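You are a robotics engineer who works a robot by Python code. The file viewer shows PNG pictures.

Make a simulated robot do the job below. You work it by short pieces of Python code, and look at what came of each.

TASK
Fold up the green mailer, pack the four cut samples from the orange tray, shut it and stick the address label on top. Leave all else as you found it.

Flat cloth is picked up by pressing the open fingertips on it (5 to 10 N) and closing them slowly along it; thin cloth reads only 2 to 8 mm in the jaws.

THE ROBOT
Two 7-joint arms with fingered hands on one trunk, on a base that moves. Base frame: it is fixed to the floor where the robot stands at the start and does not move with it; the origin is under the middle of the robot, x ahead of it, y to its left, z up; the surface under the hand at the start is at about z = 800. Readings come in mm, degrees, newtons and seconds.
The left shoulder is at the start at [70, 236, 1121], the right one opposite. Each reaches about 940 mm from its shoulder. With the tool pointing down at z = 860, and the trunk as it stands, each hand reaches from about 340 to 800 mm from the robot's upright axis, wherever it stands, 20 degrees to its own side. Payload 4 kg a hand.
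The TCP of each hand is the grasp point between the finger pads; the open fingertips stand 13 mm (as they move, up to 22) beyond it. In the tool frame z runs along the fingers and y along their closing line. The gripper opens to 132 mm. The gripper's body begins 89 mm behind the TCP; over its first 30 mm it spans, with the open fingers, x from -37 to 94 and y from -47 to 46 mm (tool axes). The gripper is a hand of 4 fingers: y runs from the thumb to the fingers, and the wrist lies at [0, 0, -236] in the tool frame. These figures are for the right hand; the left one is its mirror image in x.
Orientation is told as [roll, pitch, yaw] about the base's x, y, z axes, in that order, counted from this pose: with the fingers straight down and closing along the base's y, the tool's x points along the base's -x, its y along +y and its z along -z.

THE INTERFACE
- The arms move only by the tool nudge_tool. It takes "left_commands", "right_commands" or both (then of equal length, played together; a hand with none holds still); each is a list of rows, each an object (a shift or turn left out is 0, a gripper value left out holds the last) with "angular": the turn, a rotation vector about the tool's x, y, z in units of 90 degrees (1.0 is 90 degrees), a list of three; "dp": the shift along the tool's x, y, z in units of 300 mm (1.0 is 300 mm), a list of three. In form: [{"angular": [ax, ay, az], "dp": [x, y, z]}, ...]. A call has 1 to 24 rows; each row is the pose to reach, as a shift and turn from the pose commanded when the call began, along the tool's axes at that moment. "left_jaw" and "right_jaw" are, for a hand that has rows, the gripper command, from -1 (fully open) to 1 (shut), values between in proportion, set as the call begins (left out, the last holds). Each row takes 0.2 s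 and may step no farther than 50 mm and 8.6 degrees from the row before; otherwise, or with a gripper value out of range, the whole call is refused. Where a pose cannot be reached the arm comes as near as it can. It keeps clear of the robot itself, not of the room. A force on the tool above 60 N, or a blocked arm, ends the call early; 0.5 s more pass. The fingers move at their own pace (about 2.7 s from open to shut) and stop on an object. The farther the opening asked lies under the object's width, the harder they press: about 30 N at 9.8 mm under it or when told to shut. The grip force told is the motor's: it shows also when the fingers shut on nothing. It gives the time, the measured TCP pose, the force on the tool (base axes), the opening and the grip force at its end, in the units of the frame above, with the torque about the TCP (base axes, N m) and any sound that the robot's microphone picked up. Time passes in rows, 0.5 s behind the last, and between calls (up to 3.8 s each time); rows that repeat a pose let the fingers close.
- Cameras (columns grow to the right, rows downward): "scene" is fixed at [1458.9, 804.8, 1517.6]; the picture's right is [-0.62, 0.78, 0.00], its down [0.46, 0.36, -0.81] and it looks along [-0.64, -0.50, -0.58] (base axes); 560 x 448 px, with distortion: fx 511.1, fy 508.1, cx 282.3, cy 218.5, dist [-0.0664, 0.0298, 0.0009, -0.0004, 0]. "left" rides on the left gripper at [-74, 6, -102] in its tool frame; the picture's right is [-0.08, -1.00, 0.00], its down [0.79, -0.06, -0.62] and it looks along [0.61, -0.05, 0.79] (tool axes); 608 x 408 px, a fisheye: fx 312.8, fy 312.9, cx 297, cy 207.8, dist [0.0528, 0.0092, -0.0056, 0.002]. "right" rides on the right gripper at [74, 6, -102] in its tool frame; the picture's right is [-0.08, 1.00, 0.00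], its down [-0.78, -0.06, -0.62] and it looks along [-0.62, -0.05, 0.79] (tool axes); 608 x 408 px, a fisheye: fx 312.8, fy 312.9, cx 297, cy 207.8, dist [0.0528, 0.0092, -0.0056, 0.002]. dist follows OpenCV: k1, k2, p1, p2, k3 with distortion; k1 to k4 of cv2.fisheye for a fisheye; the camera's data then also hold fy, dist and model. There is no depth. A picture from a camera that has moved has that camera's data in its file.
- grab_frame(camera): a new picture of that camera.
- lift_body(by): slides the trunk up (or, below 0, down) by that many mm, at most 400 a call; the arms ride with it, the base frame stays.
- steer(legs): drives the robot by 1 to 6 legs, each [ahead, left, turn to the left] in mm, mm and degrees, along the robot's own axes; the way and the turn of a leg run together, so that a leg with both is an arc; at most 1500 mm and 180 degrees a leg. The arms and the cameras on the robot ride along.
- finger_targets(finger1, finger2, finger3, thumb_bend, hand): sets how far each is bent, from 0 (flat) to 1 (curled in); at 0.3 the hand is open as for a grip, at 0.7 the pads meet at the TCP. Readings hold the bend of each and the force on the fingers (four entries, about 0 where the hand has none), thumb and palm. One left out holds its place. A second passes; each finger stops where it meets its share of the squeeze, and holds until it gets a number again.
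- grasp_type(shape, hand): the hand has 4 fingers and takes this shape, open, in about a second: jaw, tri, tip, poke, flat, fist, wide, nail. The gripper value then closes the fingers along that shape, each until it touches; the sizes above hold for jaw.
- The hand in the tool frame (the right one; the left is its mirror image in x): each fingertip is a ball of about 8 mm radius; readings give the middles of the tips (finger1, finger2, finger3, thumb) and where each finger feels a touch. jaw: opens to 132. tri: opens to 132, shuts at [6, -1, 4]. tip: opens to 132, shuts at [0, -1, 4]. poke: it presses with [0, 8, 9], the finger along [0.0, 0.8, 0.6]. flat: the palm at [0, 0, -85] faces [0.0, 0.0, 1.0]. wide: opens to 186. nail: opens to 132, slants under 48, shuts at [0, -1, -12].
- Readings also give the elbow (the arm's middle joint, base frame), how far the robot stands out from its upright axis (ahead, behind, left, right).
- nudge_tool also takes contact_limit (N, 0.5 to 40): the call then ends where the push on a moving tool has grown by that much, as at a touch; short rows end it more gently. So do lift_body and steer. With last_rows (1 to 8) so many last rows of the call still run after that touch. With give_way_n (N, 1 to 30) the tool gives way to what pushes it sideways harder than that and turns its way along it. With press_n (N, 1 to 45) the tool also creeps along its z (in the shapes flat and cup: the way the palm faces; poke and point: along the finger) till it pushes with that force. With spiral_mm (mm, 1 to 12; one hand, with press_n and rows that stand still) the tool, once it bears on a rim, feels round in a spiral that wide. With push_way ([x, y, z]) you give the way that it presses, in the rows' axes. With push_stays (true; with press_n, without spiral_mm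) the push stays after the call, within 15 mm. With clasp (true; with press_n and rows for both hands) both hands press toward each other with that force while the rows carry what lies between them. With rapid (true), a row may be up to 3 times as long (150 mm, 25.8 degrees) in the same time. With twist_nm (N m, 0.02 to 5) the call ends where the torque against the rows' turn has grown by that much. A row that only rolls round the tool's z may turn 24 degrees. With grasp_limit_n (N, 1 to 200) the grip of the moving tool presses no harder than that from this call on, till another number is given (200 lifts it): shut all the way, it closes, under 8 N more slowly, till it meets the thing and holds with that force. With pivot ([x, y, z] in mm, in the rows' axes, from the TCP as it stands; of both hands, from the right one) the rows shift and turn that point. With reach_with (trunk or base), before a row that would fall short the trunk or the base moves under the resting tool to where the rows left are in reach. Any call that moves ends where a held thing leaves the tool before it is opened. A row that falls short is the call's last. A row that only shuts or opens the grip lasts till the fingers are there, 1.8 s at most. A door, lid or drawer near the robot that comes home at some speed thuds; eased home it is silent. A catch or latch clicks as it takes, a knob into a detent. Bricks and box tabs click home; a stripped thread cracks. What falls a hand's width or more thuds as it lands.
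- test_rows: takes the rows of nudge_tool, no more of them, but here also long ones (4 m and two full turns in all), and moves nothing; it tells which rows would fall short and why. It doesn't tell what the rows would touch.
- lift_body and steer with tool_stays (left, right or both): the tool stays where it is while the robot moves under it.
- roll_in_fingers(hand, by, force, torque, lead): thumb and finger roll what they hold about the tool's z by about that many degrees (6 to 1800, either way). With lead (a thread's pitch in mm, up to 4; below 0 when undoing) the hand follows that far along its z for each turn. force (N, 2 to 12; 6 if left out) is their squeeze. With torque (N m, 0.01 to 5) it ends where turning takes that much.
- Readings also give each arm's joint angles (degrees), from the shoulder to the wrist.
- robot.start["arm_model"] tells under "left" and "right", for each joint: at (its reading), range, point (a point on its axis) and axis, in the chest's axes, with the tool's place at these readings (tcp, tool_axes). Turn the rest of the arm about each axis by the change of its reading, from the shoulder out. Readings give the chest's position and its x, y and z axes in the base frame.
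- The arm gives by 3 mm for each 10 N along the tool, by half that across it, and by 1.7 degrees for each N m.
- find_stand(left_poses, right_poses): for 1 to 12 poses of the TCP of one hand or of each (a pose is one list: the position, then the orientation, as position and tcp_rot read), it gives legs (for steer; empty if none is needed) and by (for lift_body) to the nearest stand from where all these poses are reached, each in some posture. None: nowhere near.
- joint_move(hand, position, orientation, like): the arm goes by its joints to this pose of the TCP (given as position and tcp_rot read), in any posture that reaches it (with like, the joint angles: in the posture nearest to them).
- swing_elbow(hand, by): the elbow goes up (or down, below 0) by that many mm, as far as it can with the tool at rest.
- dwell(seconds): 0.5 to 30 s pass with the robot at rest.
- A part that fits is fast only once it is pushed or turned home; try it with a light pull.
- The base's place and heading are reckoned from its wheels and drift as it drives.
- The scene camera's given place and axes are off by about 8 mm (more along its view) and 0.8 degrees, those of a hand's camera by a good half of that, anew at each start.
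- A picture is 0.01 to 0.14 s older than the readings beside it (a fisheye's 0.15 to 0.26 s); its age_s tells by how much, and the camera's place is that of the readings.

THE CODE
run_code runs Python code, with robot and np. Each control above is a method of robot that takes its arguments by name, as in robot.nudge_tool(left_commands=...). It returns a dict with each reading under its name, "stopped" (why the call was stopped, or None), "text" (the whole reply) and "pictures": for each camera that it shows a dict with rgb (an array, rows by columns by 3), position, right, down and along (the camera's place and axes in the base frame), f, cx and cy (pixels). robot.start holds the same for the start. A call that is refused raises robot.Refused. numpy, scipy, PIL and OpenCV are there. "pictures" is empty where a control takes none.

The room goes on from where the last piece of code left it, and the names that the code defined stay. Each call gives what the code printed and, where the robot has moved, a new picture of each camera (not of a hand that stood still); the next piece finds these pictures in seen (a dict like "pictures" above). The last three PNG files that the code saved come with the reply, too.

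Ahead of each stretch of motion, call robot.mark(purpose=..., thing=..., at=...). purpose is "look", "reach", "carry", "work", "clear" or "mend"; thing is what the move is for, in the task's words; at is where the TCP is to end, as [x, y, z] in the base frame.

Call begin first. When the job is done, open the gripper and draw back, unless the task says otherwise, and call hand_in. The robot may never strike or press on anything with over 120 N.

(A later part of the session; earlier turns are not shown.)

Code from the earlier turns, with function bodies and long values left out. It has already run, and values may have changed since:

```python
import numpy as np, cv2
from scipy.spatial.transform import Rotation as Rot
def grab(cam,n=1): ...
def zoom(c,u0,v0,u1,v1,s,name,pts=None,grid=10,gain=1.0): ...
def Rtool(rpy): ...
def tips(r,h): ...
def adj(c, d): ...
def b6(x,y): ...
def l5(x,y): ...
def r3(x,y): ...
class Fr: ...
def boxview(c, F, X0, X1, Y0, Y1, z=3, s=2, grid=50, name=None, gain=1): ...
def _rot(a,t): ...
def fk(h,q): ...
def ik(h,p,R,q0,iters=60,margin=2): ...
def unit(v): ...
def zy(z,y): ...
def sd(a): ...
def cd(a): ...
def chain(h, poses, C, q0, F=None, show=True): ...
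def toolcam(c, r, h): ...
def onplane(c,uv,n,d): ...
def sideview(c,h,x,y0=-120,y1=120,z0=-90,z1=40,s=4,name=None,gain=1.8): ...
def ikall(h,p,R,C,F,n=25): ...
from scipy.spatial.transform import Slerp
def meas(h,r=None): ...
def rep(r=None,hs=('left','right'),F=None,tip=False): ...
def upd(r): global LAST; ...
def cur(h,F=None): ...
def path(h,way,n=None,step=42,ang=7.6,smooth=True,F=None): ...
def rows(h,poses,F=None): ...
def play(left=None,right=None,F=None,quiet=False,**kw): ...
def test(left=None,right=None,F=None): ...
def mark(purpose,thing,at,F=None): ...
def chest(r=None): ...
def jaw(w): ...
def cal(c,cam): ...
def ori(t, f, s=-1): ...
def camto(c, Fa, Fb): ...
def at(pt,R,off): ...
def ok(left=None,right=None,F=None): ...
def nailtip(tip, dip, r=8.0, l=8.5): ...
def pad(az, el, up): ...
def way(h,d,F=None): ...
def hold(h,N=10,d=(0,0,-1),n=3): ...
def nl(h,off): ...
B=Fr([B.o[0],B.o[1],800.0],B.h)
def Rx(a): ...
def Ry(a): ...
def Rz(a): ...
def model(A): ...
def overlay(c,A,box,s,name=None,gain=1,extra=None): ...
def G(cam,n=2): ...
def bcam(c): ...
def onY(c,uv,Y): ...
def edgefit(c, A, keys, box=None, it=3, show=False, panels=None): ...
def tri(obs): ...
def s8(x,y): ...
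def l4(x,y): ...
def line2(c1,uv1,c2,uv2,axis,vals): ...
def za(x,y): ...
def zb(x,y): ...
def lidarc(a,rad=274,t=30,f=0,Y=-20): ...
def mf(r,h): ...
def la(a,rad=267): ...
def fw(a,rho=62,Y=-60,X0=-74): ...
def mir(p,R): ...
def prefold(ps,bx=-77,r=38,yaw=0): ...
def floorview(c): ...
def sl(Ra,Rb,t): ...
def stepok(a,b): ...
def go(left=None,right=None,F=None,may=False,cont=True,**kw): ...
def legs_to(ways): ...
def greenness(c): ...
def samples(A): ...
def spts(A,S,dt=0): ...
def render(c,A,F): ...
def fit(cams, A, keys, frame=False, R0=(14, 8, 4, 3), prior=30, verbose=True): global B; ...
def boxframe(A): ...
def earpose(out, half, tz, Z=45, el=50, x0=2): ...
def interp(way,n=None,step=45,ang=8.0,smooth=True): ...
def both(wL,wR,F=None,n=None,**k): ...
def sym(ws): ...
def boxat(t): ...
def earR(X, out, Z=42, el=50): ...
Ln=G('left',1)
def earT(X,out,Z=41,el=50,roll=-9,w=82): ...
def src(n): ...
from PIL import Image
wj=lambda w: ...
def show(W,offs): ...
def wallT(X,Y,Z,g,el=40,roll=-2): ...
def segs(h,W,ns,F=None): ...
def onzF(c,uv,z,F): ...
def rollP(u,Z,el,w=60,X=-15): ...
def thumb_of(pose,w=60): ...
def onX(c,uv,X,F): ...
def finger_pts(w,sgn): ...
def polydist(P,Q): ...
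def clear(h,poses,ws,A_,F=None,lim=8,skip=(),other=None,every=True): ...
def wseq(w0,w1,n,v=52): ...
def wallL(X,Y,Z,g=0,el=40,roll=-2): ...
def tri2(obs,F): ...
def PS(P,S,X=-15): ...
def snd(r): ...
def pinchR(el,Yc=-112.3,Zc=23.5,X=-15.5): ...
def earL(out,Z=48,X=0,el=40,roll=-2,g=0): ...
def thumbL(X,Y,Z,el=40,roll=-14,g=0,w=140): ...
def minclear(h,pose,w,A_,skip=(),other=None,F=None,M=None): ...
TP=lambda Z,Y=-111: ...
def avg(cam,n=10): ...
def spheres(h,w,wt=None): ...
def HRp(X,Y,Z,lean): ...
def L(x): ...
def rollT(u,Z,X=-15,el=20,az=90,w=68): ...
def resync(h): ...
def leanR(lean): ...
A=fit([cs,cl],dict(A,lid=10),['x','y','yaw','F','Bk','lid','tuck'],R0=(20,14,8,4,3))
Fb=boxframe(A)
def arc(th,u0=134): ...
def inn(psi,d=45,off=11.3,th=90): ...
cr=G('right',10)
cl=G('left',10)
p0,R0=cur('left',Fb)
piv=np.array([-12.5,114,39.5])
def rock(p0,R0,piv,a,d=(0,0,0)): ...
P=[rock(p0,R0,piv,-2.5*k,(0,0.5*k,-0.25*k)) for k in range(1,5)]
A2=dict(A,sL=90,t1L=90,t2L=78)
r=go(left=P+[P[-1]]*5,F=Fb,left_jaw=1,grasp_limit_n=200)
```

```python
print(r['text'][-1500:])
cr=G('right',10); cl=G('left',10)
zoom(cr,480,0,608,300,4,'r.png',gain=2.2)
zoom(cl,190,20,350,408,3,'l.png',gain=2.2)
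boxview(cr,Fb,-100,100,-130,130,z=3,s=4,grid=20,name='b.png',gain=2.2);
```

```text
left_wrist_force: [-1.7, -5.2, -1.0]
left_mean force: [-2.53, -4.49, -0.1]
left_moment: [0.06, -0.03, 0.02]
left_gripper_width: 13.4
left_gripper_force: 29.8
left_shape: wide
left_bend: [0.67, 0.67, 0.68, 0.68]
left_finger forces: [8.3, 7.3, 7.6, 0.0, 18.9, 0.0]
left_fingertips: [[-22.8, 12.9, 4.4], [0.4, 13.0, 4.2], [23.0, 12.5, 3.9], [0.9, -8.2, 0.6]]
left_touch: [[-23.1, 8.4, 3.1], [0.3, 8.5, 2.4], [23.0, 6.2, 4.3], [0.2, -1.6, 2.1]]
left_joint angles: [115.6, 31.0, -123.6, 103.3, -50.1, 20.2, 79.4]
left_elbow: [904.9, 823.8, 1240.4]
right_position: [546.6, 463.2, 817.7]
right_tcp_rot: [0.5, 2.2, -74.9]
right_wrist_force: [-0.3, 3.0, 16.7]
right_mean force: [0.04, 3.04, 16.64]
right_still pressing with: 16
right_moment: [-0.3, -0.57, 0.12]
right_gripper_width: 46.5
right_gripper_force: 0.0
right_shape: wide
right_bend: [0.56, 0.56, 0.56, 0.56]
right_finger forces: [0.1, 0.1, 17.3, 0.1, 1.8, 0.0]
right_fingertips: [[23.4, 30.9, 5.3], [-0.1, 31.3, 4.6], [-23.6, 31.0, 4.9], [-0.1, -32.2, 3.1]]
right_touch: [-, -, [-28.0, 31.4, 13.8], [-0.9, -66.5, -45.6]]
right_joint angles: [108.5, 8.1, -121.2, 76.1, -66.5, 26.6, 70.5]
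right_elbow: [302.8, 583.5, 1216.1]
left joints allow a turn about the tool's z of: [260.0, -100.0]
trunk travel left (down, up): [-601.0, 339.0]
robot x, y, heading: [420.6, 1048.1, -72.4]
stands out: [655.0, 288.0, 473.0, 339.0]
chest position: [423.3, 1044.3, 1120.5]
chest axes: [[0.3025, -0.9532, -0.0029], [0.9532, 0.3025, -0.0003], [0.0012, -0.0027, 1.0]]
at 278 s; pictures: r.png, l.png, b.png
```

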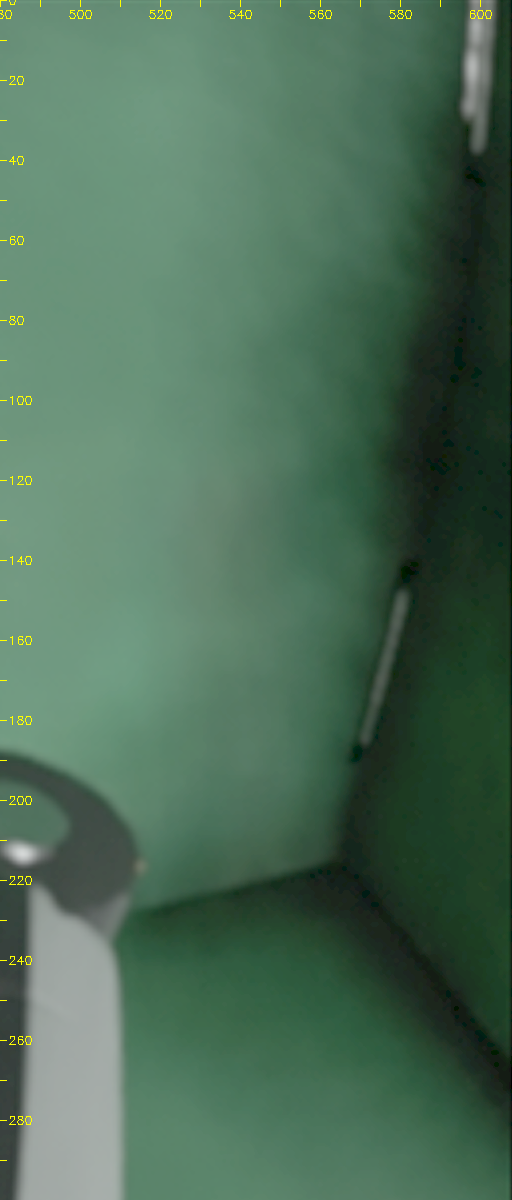

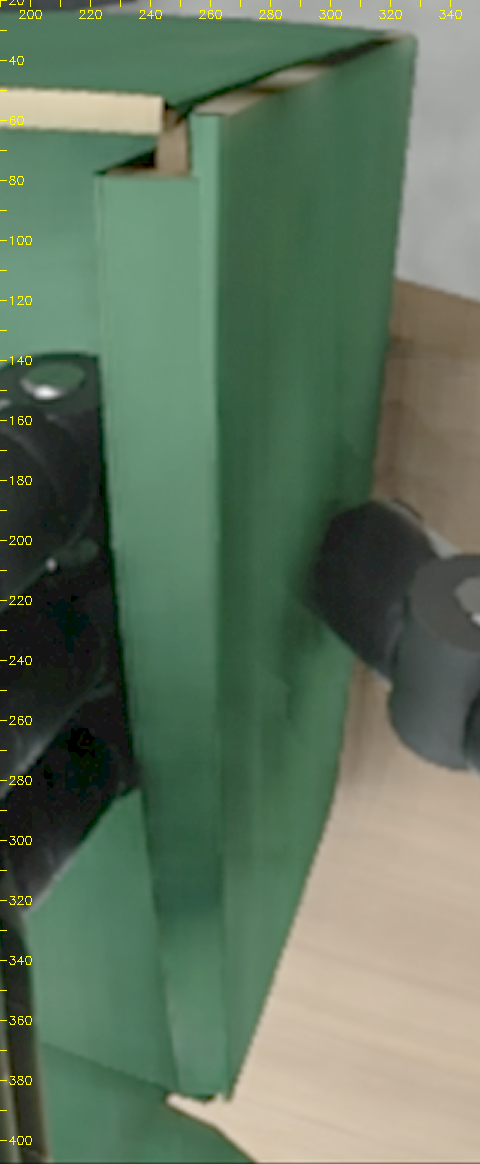

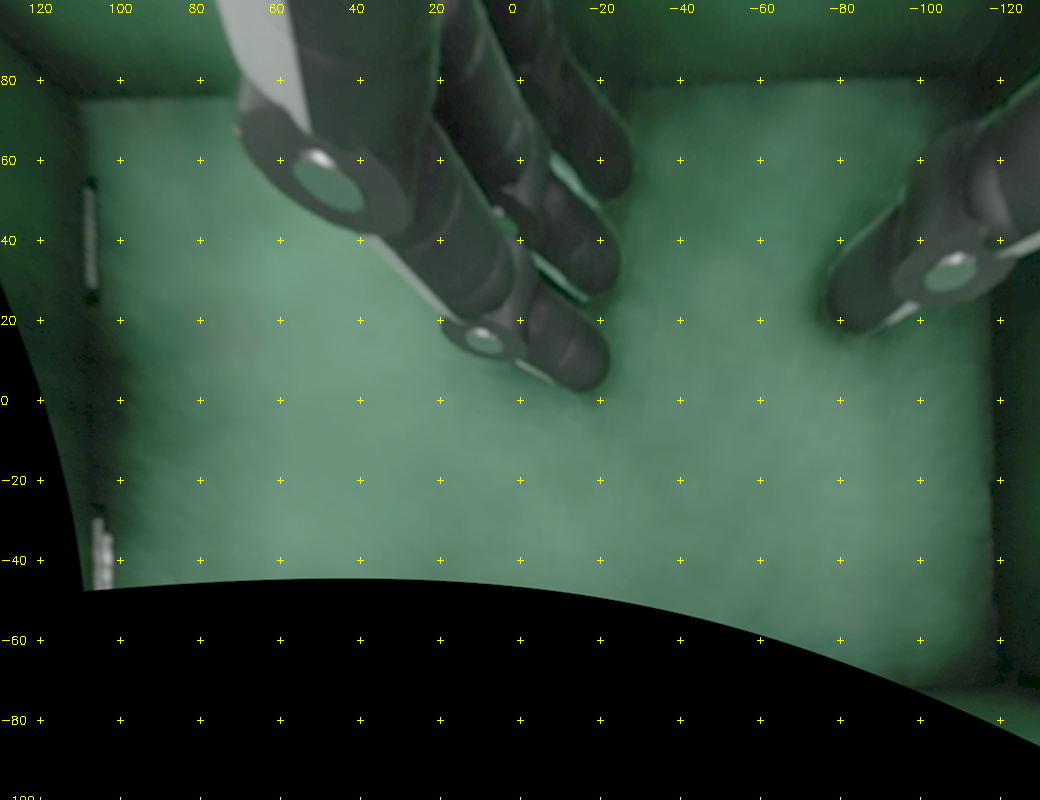

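```python
p0,R0=cur('left',Fb); piv=np.array([-12.5,110,39.5]); print(p0)
P=[rock(p0,R0,piv,3.2*k,(0,0,-1.0*k)) for k in range(1,6)]
A2=dict(A,sL=90,t1L=90,t2L=90)
clear('left',P,13,A2,other=[(cur('right',Fb),46)])
mark('work','green mailer left inner wall',P[-1][0],Fb)
r=go(left=P+[P[-1]]*2,F=Fb); snd(r); rep(F=Fb,tip=True)
```

```text
[-12.5 111.4  41.8]
0 [-12 111  41] w13 eFL:th.0 2; sL:th.0 1; iL:f1.0 5
1 [-12 111  40] w13 eFL:th.0 3; sL:th.0 1; iL:f3.0 5
2 [-12 111  39] w13 eFL:th.0 3; sL:th.0 1; iL:f1.0 5
3 [-12 111  38] w13 eFL:th.0 3; sL:th.0 2; iL:f1.0 5
4 [-12 111  37] w13 eFL:th.0 3; sL:th.0 2; iL:f1.0 5
t 280.1 stopped: None {}
  left [-12.6 111.   38.9] z [ 0. -0. -1.] y [ 0. -1.  0.] F [ 2.1 -3.6  7.6] w 12.7 g 29.8 ff [9.7, 8.1, 8.0, 0.0, 23.1, 0.0] q [ 118   17 -126   97  -60   23   83]
SOUND: []
t 280.1 stopped: None {}
  left [-12.6 111.   38.9] z [ 0. -0. -1.] y [ 0. -1.  0.] F [ 2.1 -3.6  7.6] w 12.7 g 29.8 ff [9.7, 8.1, 8.0, 0.0, 23.1, 0.0] q [ 118   17 -126   97  -60   23   83]
     tips [[-35.3, 99.6, 35.8], [-11.4, 98.6, 35.2], [10.4, 99.9, 35.2], [-12.7, 120.2, 37.9]]
  right [ 24.9 -49.6  17.7] z [-0.04  0.01 -1.  ] y [0.13 0.99 0.01] F [-1.2  2.8 16.1] w 45.6 g 0.1 ff [0.0, 0.1, 14.4, 0.0, 2.6, 0.0] q [ 108    8 -121   76  -67   27   70]
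     tips [[5.4, -16.0, 13.5], [28.8, -18.6, 13.3], [52.0, -21.8, 12.1], [21.3, -81.0, 14.5]]
at 280 s; pictures: scene, left
```

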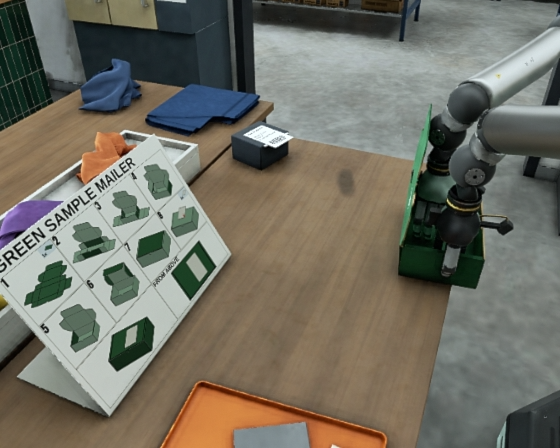

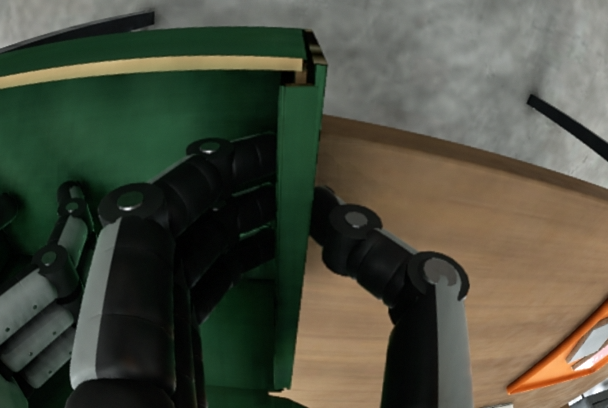

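```python
cr=G('right',10); cl=G('left',10)
zoom(cr,520,0,608,230,5,'r.png',gain=2.2)
a=zoom(cl,250,20,350,140,6,None,gain=2.2); b=zoom(cl,235,288,335,408,6,None,gain=2.2); Image.fromarray(np.hstack([a,b])).save('l.png')
print(Fb.l(cl['position']))
```

```text
[-92.9 104.7 137.3]
at 280 s; pictures: r.png, l.png
```

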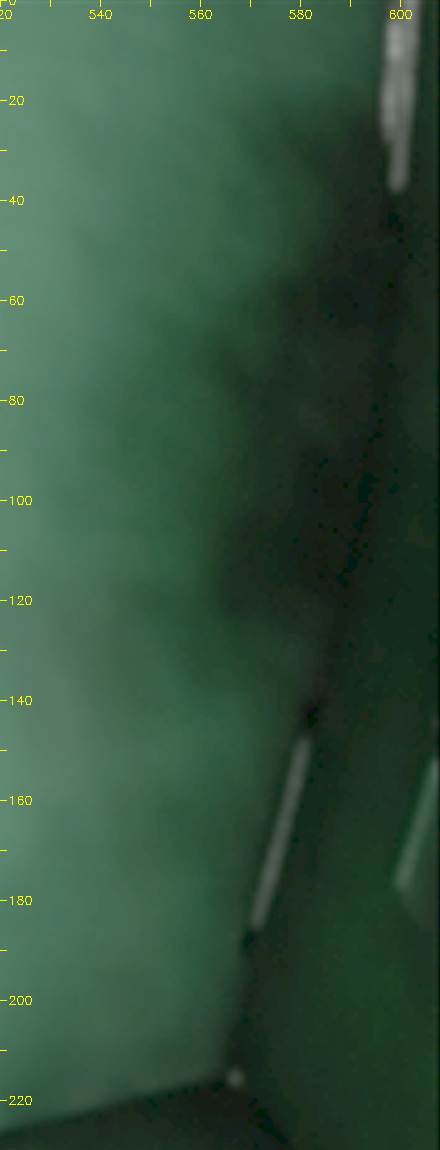

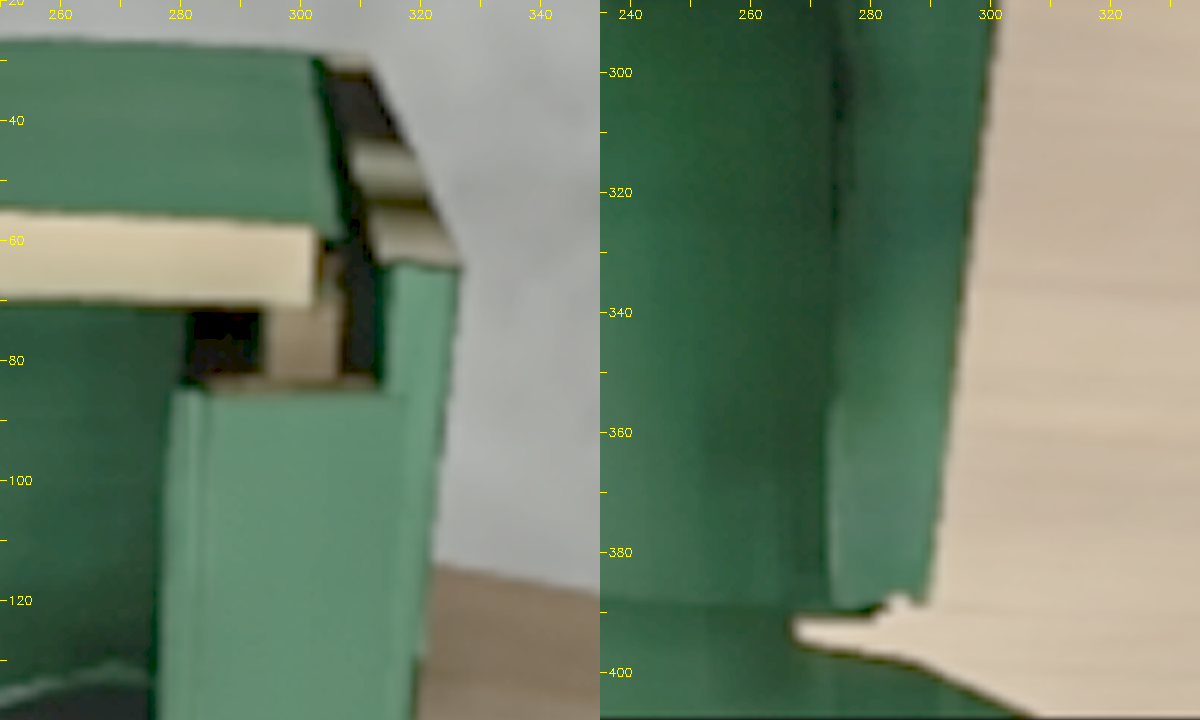

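```python
p0,R0=cur('left',Fb); piv=np.array([-12.5,114,p0[2]-3]); print(p0)
P=[rock(p0,R0,piv,2.0*k,(0.3*k,-0.2*k,-1.2*k)) for k in range(1,5)]
clear('left',P[-1:],13,A2,other=[(cur('right',Fb),46)])
mark('work','green mailer left inner wall',P[-1][0],Fb)
r=go(left=P+[P[-1]]*2,F=Fb); snd(r); rep(F=Fb,tip=True)
```

```text
[-12.5 110.7  37.1]
0 [-11 109  32] w13 eFL:th.0 2; sL:th.0 1; iL:f1.0 5
t 281.4 stopped: None {}
  left [-12.9 109.2  37.6] z [-0.    0.14 -0.99] y [ 0.   -0.99 -0.14] F [-5.5 -0.2 19.3] w 14.3 g 30.3 ff [9.5, 9.6, 8.9, 0.0, 27.7, 0.0] q [ 118    9 -128   92  -65   26   83]
SOUND: []
t 281.4 stopped: None {}
  left [-12.9 109.2  37.6] z [-0.    0.14 -0.99] y [ 0.   -0.99 -0.14] F [-5.5 -0.2 19.3] w 14.3 g 30.3 ff [9.5, 9.6, 8.9, 0.0, 27.7, 0.0] q [ 118    9 -128   92  -65   26   83]
     tips [[-35.9, 98.3, 34.3], [-13.1, 99.2, 33.7], [9.7, 100.3, 32.9], [-13.1, 120.9, 37.9]]
  right [ 24.7 -49.8  17.7] z [-0.04  0.01 -1.  ] y [0.13 0.99 0.01] F [ 0.4  0.7 16. ] w 45.9 g 0.0 ff [0.1, 0.1, 15.5, 0.0, 1.5, 0.0] q [ 108    8 -122   76  -66   27   70]
     tips [[5.2, -16.1, 13.5], [28.6, -18.7, 13.3], [51.9, -22.0, 12.1], [20.0, -82.1, 13.5]]
at 281 s; pictures: scene, left
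```

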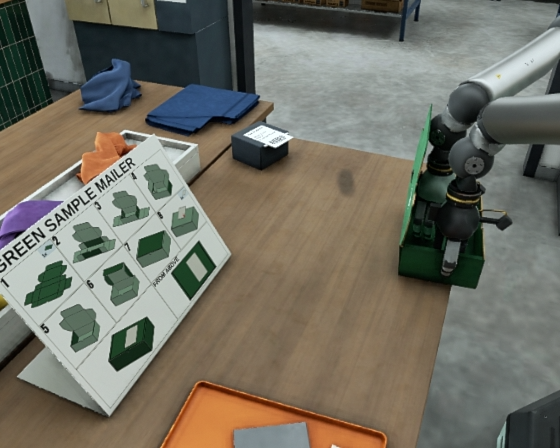

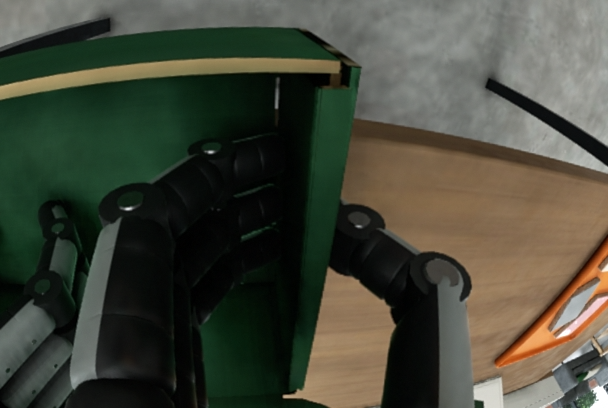

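```python
cr=G('right',10); cl=G('left',16)
zoom(cr,520,0,608,230,5,'r.png',gain=2.2)
zoom(cl,255,50,365,150,10,'l.png',gain=2.0)
print(Fb.l(cl['position']))
for uv in [(275,78),(279,78),(275,110),(279,110),(277,125)]: print(uv,onzF(cl,uv,3,Fb).round(1))
```

```text
[-91.7  89.7 134.3]
(275, 78) [[-57.9 101.2   3. ]]
(279, 78) [[-57.9 102.9   3. ]]
(275, 110) [[-43.4 102.    3. ]]
(279, 110) [[-43.4 103.8   3. ]]
(277, 125) [[-36.2 103.3   3. ]]
at 281 s; pictures: r.png, l.png
```

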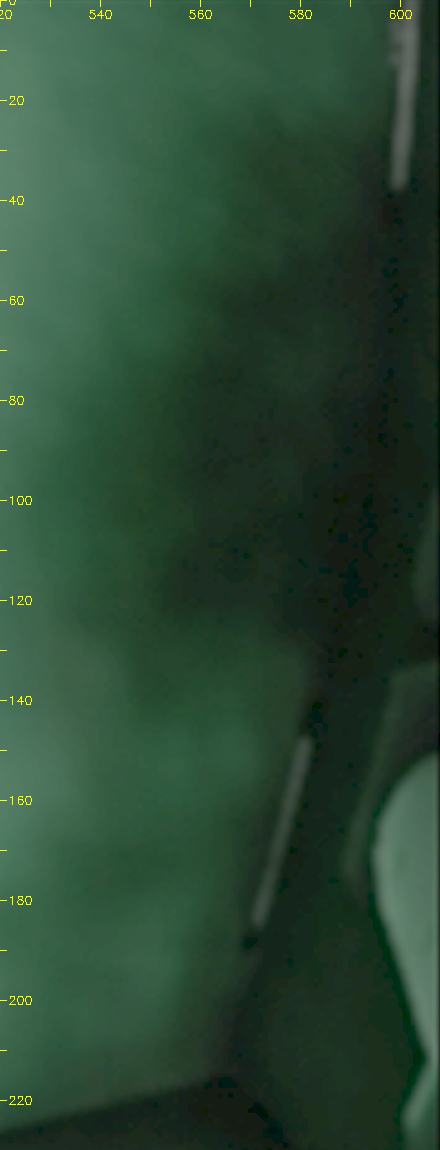

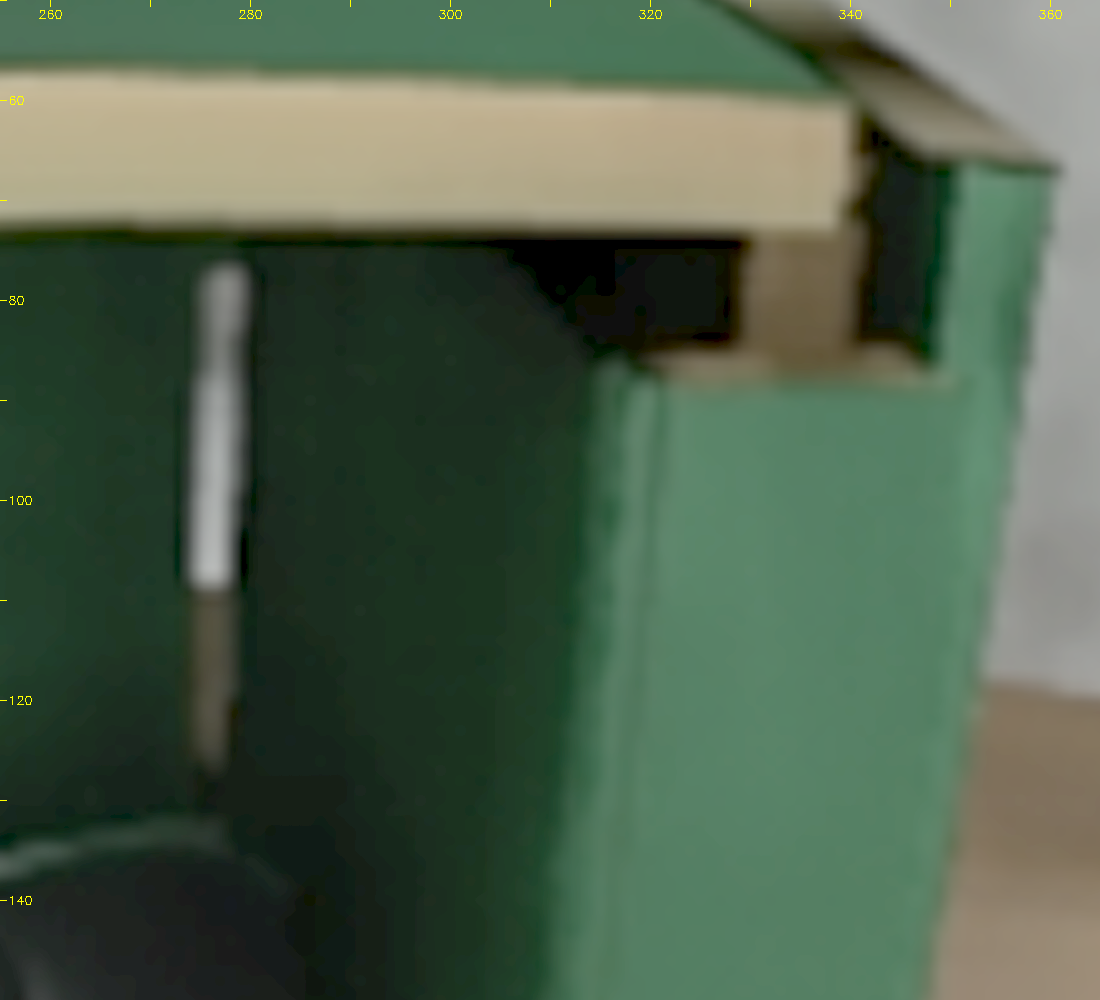

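```python
p0,R0=cur('left',Fb)
mark('work','green mailer left inner wall',p0,Fb)
r=go(left=[(p0,R0)]*4,F=Fb,left_jaw=1,grasp_limit_n=10); snd(r); rep(F=Fb,tip=True)
cl=G('left',10); zoom(cl,255,50,365,150,8,'l.png',gain=2.0);
```

```text
t 282.5 stopped: None {}
  left [-11.2 110.8  32.5] z [-0.    0.14 -0.99] y [ 0.   -0.99 -0.14] F [-0.7 -0.1  8.4] w 13.2 g 11.0 ff [2.8, 2.4, 2.4, 0.1, 7.3, 0.0] q [ 118    9 -128   92  -65   26   83]
SOUND: []
t 282.5 stopped: None {}
  left [-11.2 110.8  32.5] z [-0.    0.14 -0.99] y [ 0.   -0.99 -0.14] F [-0.7 -0.1  8.4] w 13.2 g 11.0 ff [2.8, 2.4, 2.4, 0.1, 7.3, 0.0] q [ 118    9 -128   92  -65   26   83]
     tips [[-34.6, 98.4, 26.2], [-11.4, 98.3, 27.2], [12.4, 99.7, 26.8], [-11.3, 122.0, 31.8]]
  right [ 24.9 -49.4  17.6] z [-0.04  0.01 -1.  ] y [0.13 0.99 0.01] F [-0.9  1.7 16.4] w 46.0 g 0.1 ff [0.0, 0.0, 16.5, 0.0, 1.9, 0.1] q [ 108    8 -121   76  -66   27   70]
     tips [[5.4, -15.7, 13.5], [28.8, -18.3, 13.3], [52.0, -21.6, 12.1], [21.1, -81.3, 14.4]]
at 283 s; pictures: scene, left, l.png
```

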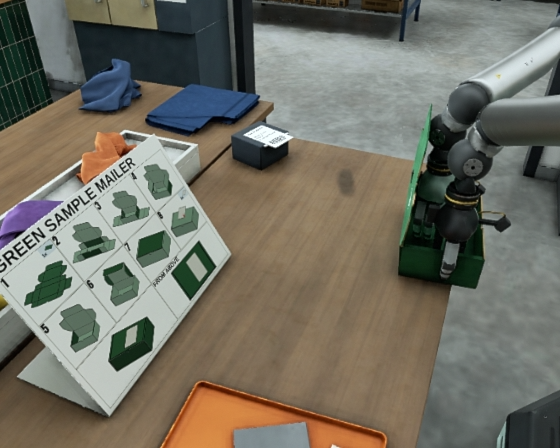

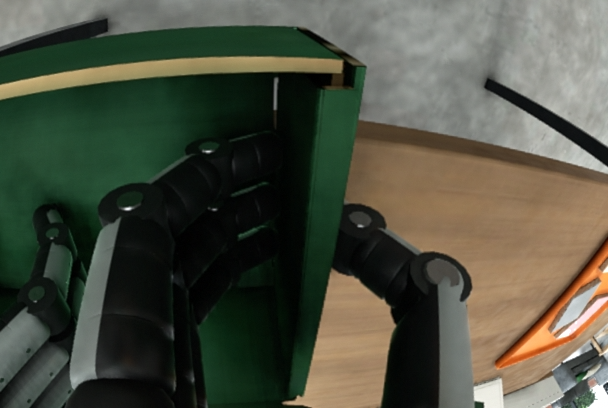

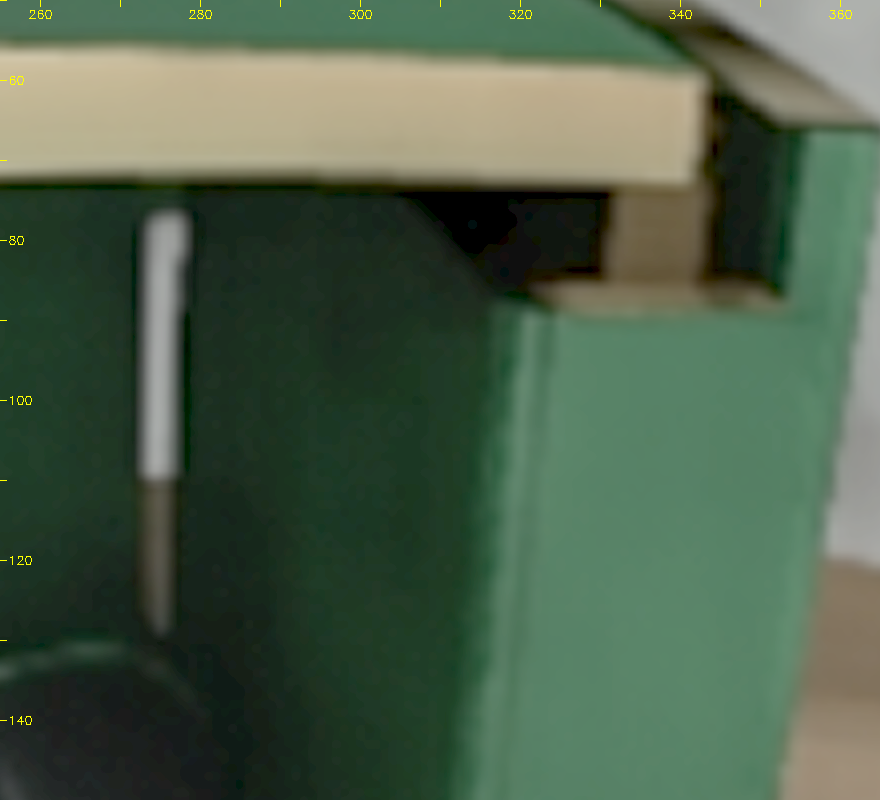

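```python
g=dict(globals())
for k,v in g.items():
    if isinstance(v,dict) and 'rgb' in v and 'position' in v:
        print(k,v['rgb'].shape,v.get('model'),B.l(v['position']).round(0),(B.R.T@np.array(v['along'])).round(2))
import os; print(os.getcwd(),os.listdir('.'))
```

```text
S0 (448, 560, 3) radial [-156.  903.  718.] [ 0.3 -0.7 -0.6]
L0 (408, 608, 3) fisheye [ 184. -162.  404.] [-0.1 -0.6 -0.8]
Sc (448, 560, 3) radial [-149.  908.  709.] [ 0.3 -0.7 -0.6]
Rc (408, 608, 3) fisheye [ 562. -336.  311.] [ 0.2  0.6 -0.8]
Lc (408, 608, 3) fisheye [ 185. -157.  401.] [-0.1 -0.6 -0.8]
Ln (408, 608, 3) fisheye [-157.   15.  113.] [ 0.7  0.1 -0.8]
Sn (448, 560, 3) radial [-132.  902.  699.] [ 0.3 -0.7 -0.6]
Sbase (448, 560, 3) radial [-134.  908.  709.] [ 0.3 -0.7 -0.6]
Sfix (448, 560, 3) radial [-130.  913.  699.] [ 0.3 -0.7 -0.6]
Rc0 (408, 608, 3) fisheye [ 575. -338.  311.] [ 0.2  0.6 -0.8]
Lc0 (408, 608, 3) fisheye [ 199. -157.  401.] [-0.1 -0.6 -0.8]
S00 (448, 560, 3) radial [-130.  913.  699.] [ 0.3 -0.7 -0.6]
Rroom (408, 608, 3) fisheye [ -39. -125.  307.] [-0.   0.9 -0.3]
cs (448, 560, 3) radial [-132.  902.  699.] [ 0.3 -0.7 -0.6]
cr (408, 608, 3) fisheye [-130.  -56.  124.] [ 0.6 -0.  -0.8]
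cl (408, 608, 3) fisheye [-188.   56.  130.] [ 0.6  0.2 -0.8]
/workdir/runs/start0 ['now.json', '.link', 'r.png', '.new', 'a.png', '.mark', 'td_right.png', 'c.png', 's.png', 'scene3.png', 'td_left.png', '.shown', 'l.png', 'td_scene.png', 'box.png', 'card.png', 'printed.txt', 'pics', 'b.png']
at 283 s; pictures: none, as the robot has not moved
```

```python
Image.fromarray(Ln['rgb']).resize((1216,816),Image.BICUBIC).save('a.png')
cr=G('right',16)
zoom(cr,20,40,220,300,4,'r.png',gain=2.5);
```

```text
at 283 s; pictures: a.png, r.png
```

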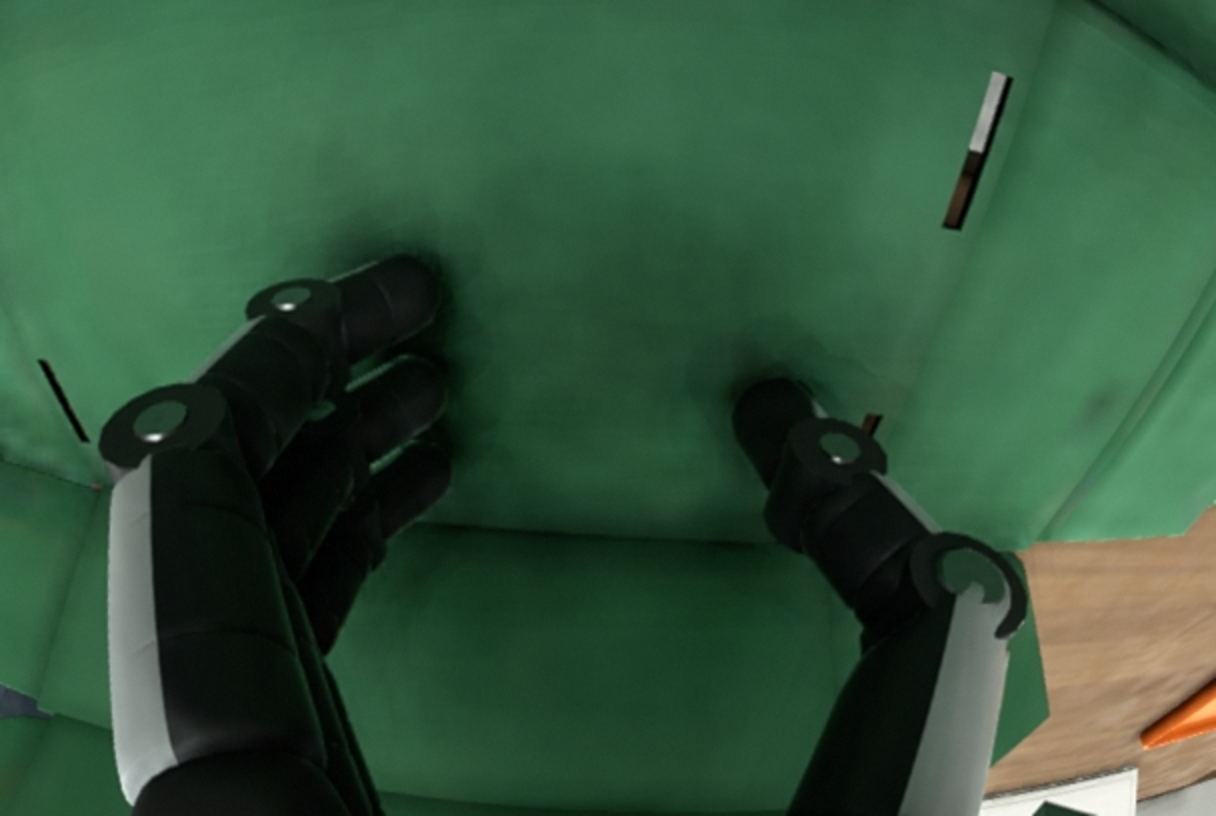

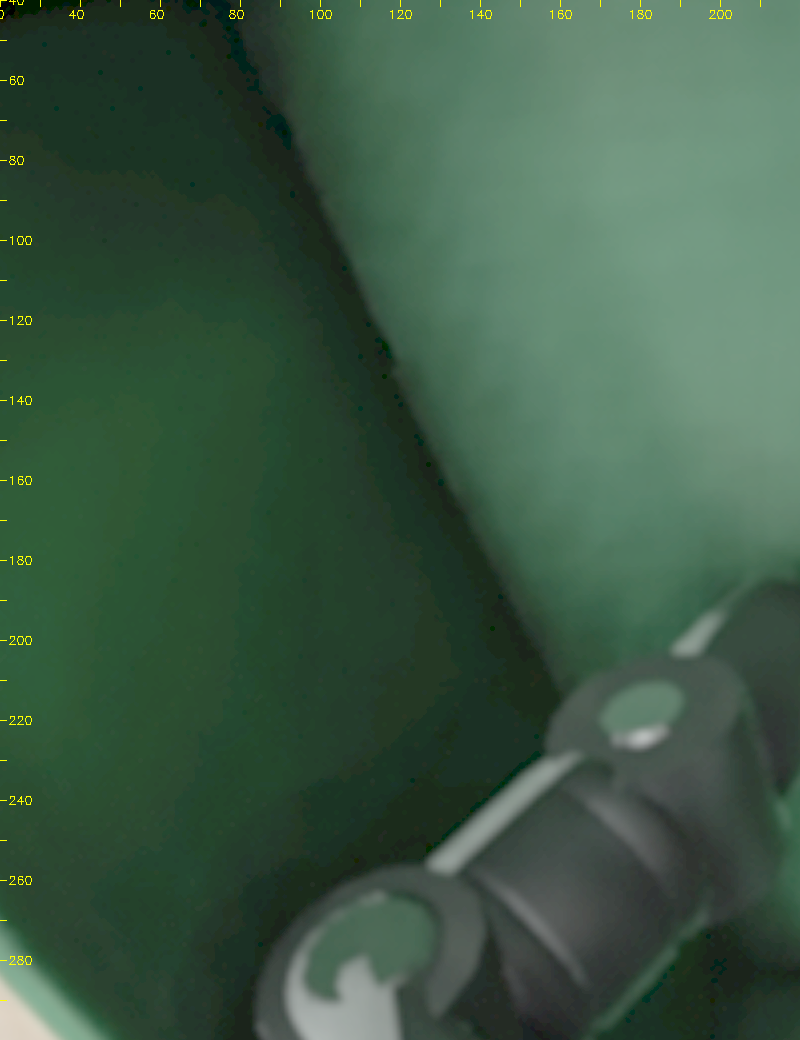

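```python
zoom(Ln,460,20,540,130,9,'a.png',gain=1.5)
q=onzF(Ln,[(496,35.5),(506.5,38.5),(471,113.5),(480,115.5)],3,B); print(q, np.linalg.norm(q[0]-q[1]),np.linalg.norm(q[2]-q[3]),np.linalg.norm(q[0]-q[2]))
h=onzF(Ln,[(526,5),(488,108),(455,200)],3,B); print(h)
d=unit(h[0]-h[2]); 
for x in q: print(np.cross(d,x-h[1])[2])
```

```text
[[-155.1   85.     3. ]
 [-155.6   89.7    3. ]
 [-123.1   88.1    3. ]
 [-123.4   92.5    3. ]] 4.75780586735606 4.431770144770006 32.12569274506956
[[-169.9   92.5    3. ]
 [-127.4   94.6    3. ]
 [ -79.7  101.9    3. ]]
6.673289514735496
1.915581340113008
6.8717898981974725
2.4447058311696397
at 283 s; pictures: a.png
```

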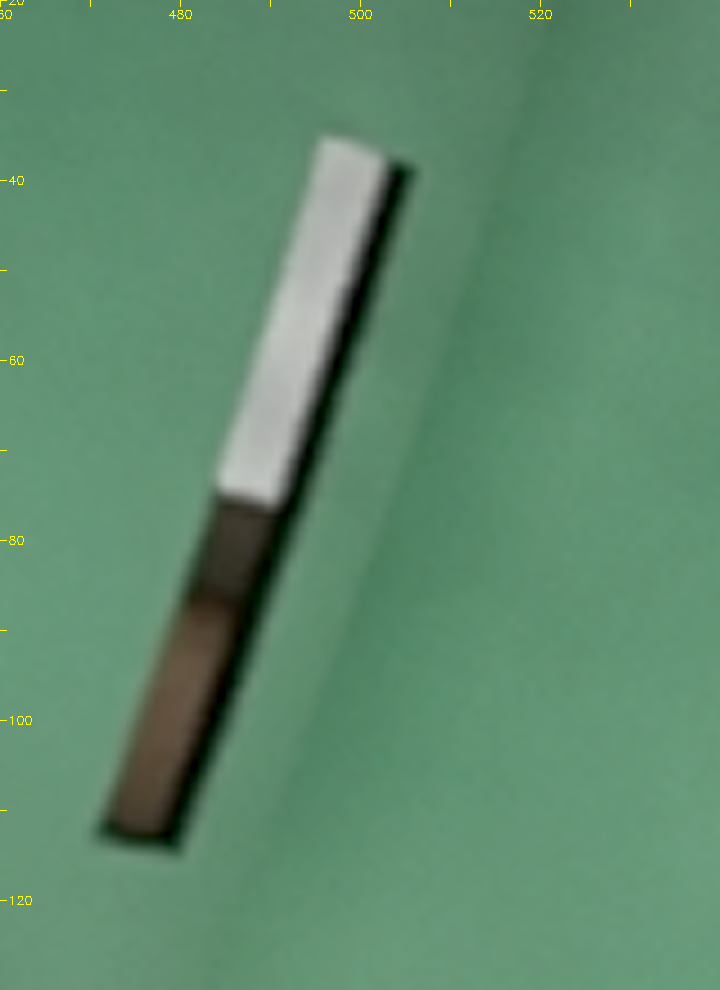

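```python
def thumbR(X,Y,Z,el=35,roll=-7,g=0,w=162):
    R=Rz(g)@zy([0,cd(el),-sd(el)],[-1,0,0])@Rz(roll); f=finger_pts(w,-1)[0]; return at([X,Y,Z],R,[0,f[0],f[1]])
A2=dict(A,sL=90,t1L=90,t2L=90,lid=24,y=A['y']-3)
pL=(np.array([-11.5,112.5,33.5]),pad(-90,76,1))
print(pL[1],cur('left',Fb))
for el in (35,45,55,65):
  for g in (0,-15,-30):
    for w in (130,162,186):
        T=thumbR(50,107.5,91,el,-7,g,w); m=minclear('right',T,w,A2,other=(pL,13))
        print(el,g,w,T[0].round(0),{k:round(v) for k,v in m.items() if v<8 and k not in ('tL','iL','sL','eBL')}, 'ang',round(np.degrees(Rot.from_matrix(cur('right',Fb)[1].T@T[1]).magnitude())))
print(list(model(A2).keys()))
```

```text
[[ 1.   0.   0. ]
 [ 0.  -1.  -0.2]
 [ 0.   0.2 -1. ]] (array([-11.3, 109.5,  31.8]), array([[ 1. ,  0. ,  0. ],
       [ 0. , -1. ,  0.1],
       [ 0. , -0.1, -1. ]]))
35 0 130 [-24.  99.  86.] {'wF': -2, 'tuck': 6} ang 115
35 0 162 [-41. 106.  78.] {'hands': 4} ang 115
35 0 186 [-54. 112.  72.] {'wF': 7, 'hands': -2} ang 115
35 -15 130 [-24. 119.  86.] {'wF': 3, 'hands': 1} ang 103
35 -15 162 [-39. 130.  78.] {'wF': -12, 'hands': -4} ang 103
35 -15 186 [-50. 138.  72.] {'wF': -14, 'hands': -10} ang 103
35 -30 130 [-19. 137.  86.] {'wF': -9, 'hands': -17} ang 92
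35 -30 162 [-30. 152.  78.] {'wF': -1, 'hands': -20} ang 92
35 -30 186 [-38. 163.  72.] {'wF': 8, 'hands': -18} ang 92
45 0 130 [-24.  98.  87.] {'wF': 2, 'tuck': -10} ang 112
45 0 162 [-41. 104.  79.] {'hands': 4} ang 112
45 0 186 [-54. 108.  72.] {'hands': -2} ang 112
45 -15 130 [-24. 118.  87.] {'hands': -6} ang 99
45 -15 162 [-39. 128.  79.] {'wF': 5, 'hands': -4} ang 99
45 -15 186 [-50. 135.  72.] {'wF': -1, 'hands': -11} ang 99
45 -30 130 [-19. 137.  87.] {'hands': -15} ang 87
45 -30 162 [-31. 150.  79.] {'hands': -20} ang 87
45 -30 186 [-40. 160.  72.] {'hands': -18} ang 87
55 0 130 [-24.  98.  89.] {'wF': 5, 'tuck': -16} ang 109
55 0 162 [-41. 102.  80.] {'tuck': 1, 'hands': 3} ang 109
55 0 186 [-54. 105.  72.] {'hands': -3} ang 109
55 -15 130 [-24. 117.  89.] {'hands': -13} ang 96
55 -15 162 [-40. 126.  80.] {'hands': -10} ang 96
55 -15 186 [-51. 132.  72.] {'hands': -13} ang 96
55 -30 130 [-19. 136.  89.] {'hands': -16} ang 82
55 -30 162 [-32. 148.  80.] {'hands': -23} ang 82
55 -30 186 [-41. 157.  72.] {'hands': -17} ang 82
65 0 130 [-24.  98.  91.] {'wF': 7, 'tuck': -6} ang 107
65 0 162 [-41. 100.  81.] {'tuck': 4, 'hands': 1} ang 107
65 0 186 [-54. 102.  73.] {'hands': -6} ang 107
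65 -15 130 [-24. 117.  91.] {'hands': -19} ang 93
65 -15 162 [-40. 124.  81.] {'hands': -17} ang 93
65 -15 186 [-52. 129.  73.] {'hands': -12} ang 93
65 -30 130 [-19. 136.  91.] {'hands': -16} ang 79
65 -30 162 [-33. 147.  81.] {'hands': -20} ang 79
65 -30 186 [-43. 155.  73.] {'hands': -23} ang 79
['base', 'wF', 'eFL', 'eFR', 'wB', 'eBL', 'eBR', 'lid', 'tuck', 'dL', 'dR', 'sL', 'iL', 'sR', 'iR']
at 283 s; pictures: none, as the robot has not moved
```

```python
Rc_=cur('right',Fb)[1]
A3=dict(A2,lid=10)
M3={k:Fb.l(B.w(v)) for k,v in model(A3).items()}
res=[]
for dig,(dx,sg) in dict(f1=(23,1),f3=(-23,1),th=(0,-1)).items():
  for w in (40,80,120,160):
    f=finger_pts(w,sg)[0]
    for g in range(-90,91,15):
      for ax in (0,15,30,45,60):
        for ay in (0,-15,-30):
            R=Ry(ay)@Rx(ax)@Rz(g)@zy([0,0,-1],[0,1,0])
            T=at([54,107.5,91],R,[dx,f[0],f[1]])
            S,N=spheres('right',w); P=T[0]+S[:,:3]@T[1].T
            S2,N2=spheres('left',13); P2=pL[0]+S2[:,:3]@pL[1].T
            dh=(np.linalg.norm(P[:,None]-P2[None],axis=2)-S[:,3,None]-S2[None,:,3]).min()
            if dh<4: continue
            m=minclear('right',T,w,A3,M=M3)
            if min(v for k,v in m.items() if k not in ('iL','sL','eBL'))<1 or min(m['iL'],m['sL'])<0: continue
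            res.append((round(np.degrees(Rot.from_matrix(Rc_.T@R).magnitude())),dig,w,g,ax,ay,round(dh),{k:round(v) for k,v in m.items() if v<8}))
res.sort(key=lambda x:x[0])
for x in res[:30]: print(x)
```

```text
(71, 'f1', 80, -75, 30, -15, 8, {'wB': 4, 'eBL': 7, 'lid': 3, 'sL': 6, 'iL': 6})
(73, 'f1', 160, -75, 30, 0, 7, {'eBL': 7, 'sL': 6, 'iL': 6})
(79, 'f1', 160, -75, 45, 0, 9, {'wF': 2, 'wB': 7, 'eBL': 7, 'sL': 6, 'iL': 6})
(91, 'f1', 160, -90, 45, 0, 7, {'eBL': 7, 'sL': 6, 'iL': 6})
(91, 'f3', 120, -90, 45, 0, 6, {'eBL': 7, 'sL': 6, 'iL': 6})
(98, 'f1', 160, -90, 60, 0, 8, {'eBL': 7, 'sL': 6, 'iL': 2})
(98, 'f3', 120, -90, 60, 0, 8, {'eBL': 7, 'sL': 6, 'iL': 6})
(98, 'f3', 160, -90, 60, 0, 5, {'eBL': 7, 'sL': 6, 'iL': 6})
(106, 'th', 160, 90, 45, 0, 7, {'eBL': 7, 'sL': 6, 'iL': 6})
(112, 'th', 160, 90, 60, 0, 8, {'eBL': 7, 'sL': 6, 'iL': 6})
at 283 s; pictures: none, as the robot has not moved
```

```python
for el,roll,w in [(35,-7,150),(38,-7,156),(35,-10,156),(35,-4,156),(32,-7,156),(38,-10,150)]:
    T=thumbR(50,107.5,91,el,roll,0,w); m=minclear('right',T,w,A2,other=(pL,13)); print(el,roll,w,{k:round(v) for k,v in m.items() if v<14})
T=thumbR(50,107.5,97,35,-7,0,156); T0=thumbR(50,107.5,91,35,-7,0,156)
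S_=Slerp([0,1],Rot.from_matrix([Rc_,T[1]]))
W=[(np.array([12,-45,70.]),S_(0.04).as_matrix()),(np.array([-12,-28,120.]),S_(0.35).as_matrix()),(np.array([-38,10,125.]),S_(0.9).as_matrix()),(T[0]+[0,-50,24],T[1]),T]
P=path('right',W,F=Fb); print(len(P))
ws=[46]*4+list(np.minimum(46+14*np.arange(1,len(P)-3),156))
clear('right',P,ws,A2,other=[(pL,13)])
print(ok(right=P[:24],F=Fb))
```

```text
35 -7 150 {'wF': 7, 'eBL': 7, 'sL': 6, 'iL': 6, 'hands': 8}
38 -7 156 {'wF': 11, 'eBL': 7, 'sL': 6, 'iL': 6, 'hands': 6}
35 -10 156 {'wF': 2, 'eBL': 7, 'sL': 6, 'iL': 6, 'hands': 6}
35 -4 156 {'eBL': 7, 'sL': 6, 'iL': 6, 'hands': 6}
32 -7 156 {'wF': 5, 'eBL': 7, 'sL': 6, 'iL': 6, 'hands': 6}
38 -10 150 {'wF': 4, 'eBL': 7, 'tuck': 13, 'sL': 6, 'iL': 6, 'hands': 8}
18
0 [ 17 -46  52] w46 lid:wrist -13; tuck:wrist -30
1 [  9 -44  79] w46 lid:sidebox -7; tuck:wrist -29
2 [  3 -40  94] w46 lid:sidebox -11; tuck:wrist -20
3 [ -2 -37 106] w46 lid:sidebox 7; tuck:sidebox -12
4 [ -7 -33 115] w60 tuck:sidebox -8
5 [-11 -29 119] w74 tuck:sidebox -1
6 [-14 -26 121] w88 tuck:sidebox 6
7 [-18 -23 122] w102 
8 [-22 -20 123] w116 
9 [-26 -17 123] w130 
10 [-30 -14 124] w144 
11 [-33 -10 124] w156 
12 [-35  -5 125] w156 
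13 [-37   2 125] w156 
14 [-38  10 125] w156 lid:th.0 8
15 [-38  33 118] w156 
16 [-38  68 104] w156 
17 [-38 105  86] w156 hands:th.4/f3.10 7
True
at 283 s; pictures: scene
```

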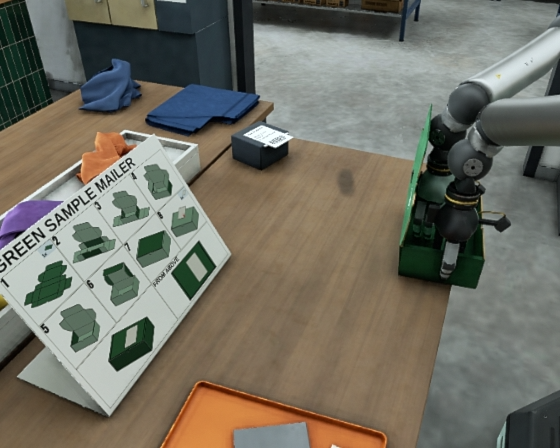

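```python
T=thumbR(50,107.5,98,36,-5,0,152)
S_=Slerp([0,1],Rot.from_matrix([Rc_,T[1]]))
W=[(np.array([6,-42,42.]),Ry(-7)@S_(0.02).as_matrix()),(np.array([-14,-30,100.]),Ry(-8)@S_(0.22).as_matrix()),(np.array([-38,10,125.]),S_(0.9).as_matrix()),(T[0]+[0,-45,20],T[1]),T]
P=path('right',W,F=Fb); print(len(P))
ws=list(np.minimum(46+14*np.arange(1,len(P)+1),152))
p0,R0=cur('left',Fb)
PL=interp([(p0,R0),(np.array([-11.5,112.5,32.3]),pad(-90,77,1))],n=8); PL=PL+[PL[-1]]*(len(P)-8)
clear('right',P,ws,A2,other=[(q,13) for q in PL],every=False)
mark('reach','green mailer left wall top',T[0],Fb)
r=go(left=PL,right=P,F=Fb,right_jaw=wj(152)); snd(r); rep(F=Fb,tip=True)
```

```text
17
0 [  7 -43  39] w60 lid:sidebox -1; tuck:wrist -32; iR:th.7 8
1 [ -2 -38  63] w74 tuck:wrist -3
16 [-36 105  90] w152 hands:th.4/f3.10 8
t 287.0 stopped: None {}
  left [-13.2 115.8  29. ] z [-0.01 -0.22 -0.98] y [ 0.   -0.98  0.22] F [-0.5 -1.4  1.5] w 12.1 g 9.7 ff [2.7, 2.0, 2.6, 0.0, 6.3, 0.0] q [ 116   29 -125  102  -51   20   80]
  right [-39.9 103.8  89.1] z [-0.    0.81 -0.59] y [-1.   -0.05 -0.07] F [-0.1  0.2 -0.6] w 155.2 g 0.1 ff [0.0, 0.1, 0.0, 0.1, 0.0, 0.1] q [ 101   32 -114  103  -17   23  -15]
SOUND: []
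t 287.0 stopped: None {}
  left [-13.2 115.8  29. ] z [-0.01 -0.22 -0.98] y [ 0.   -0.98  0.22] F [-0.5 -1.4  1.5] w 12.1 g 9.7 ff [2.7, 2.0, 2.6, 0.0, 6.3, 0.0] q [ 116   29 -125  102  -51   20   80]
     tips [[-36.3, 103.6, 28.0], [-13.4, 102.3, 28.5], [10.5, 102.2, 27.8], [-13.0, 124.6, 25.5]]
  right [-39.9 103.8  89.1] z [-0.    0.81 -0.59] y [-1.   -0.05 -0.07] F [-0.1  0.2 -0.6] w 155.2 g 0.1 ff [0.0, 0.1, 0.0, 0.1, 0.0, 0.1] q [ 101   32 -114  103  -17   23  -15]
     tips [[-121.7, 85.1, 66.0], [-123.7, 98.9, 84.2], [-125.6, 112.5, 102.5], [45.4, 106.0, 97.2]]
at 287 s; pictures: scene, right, left
```

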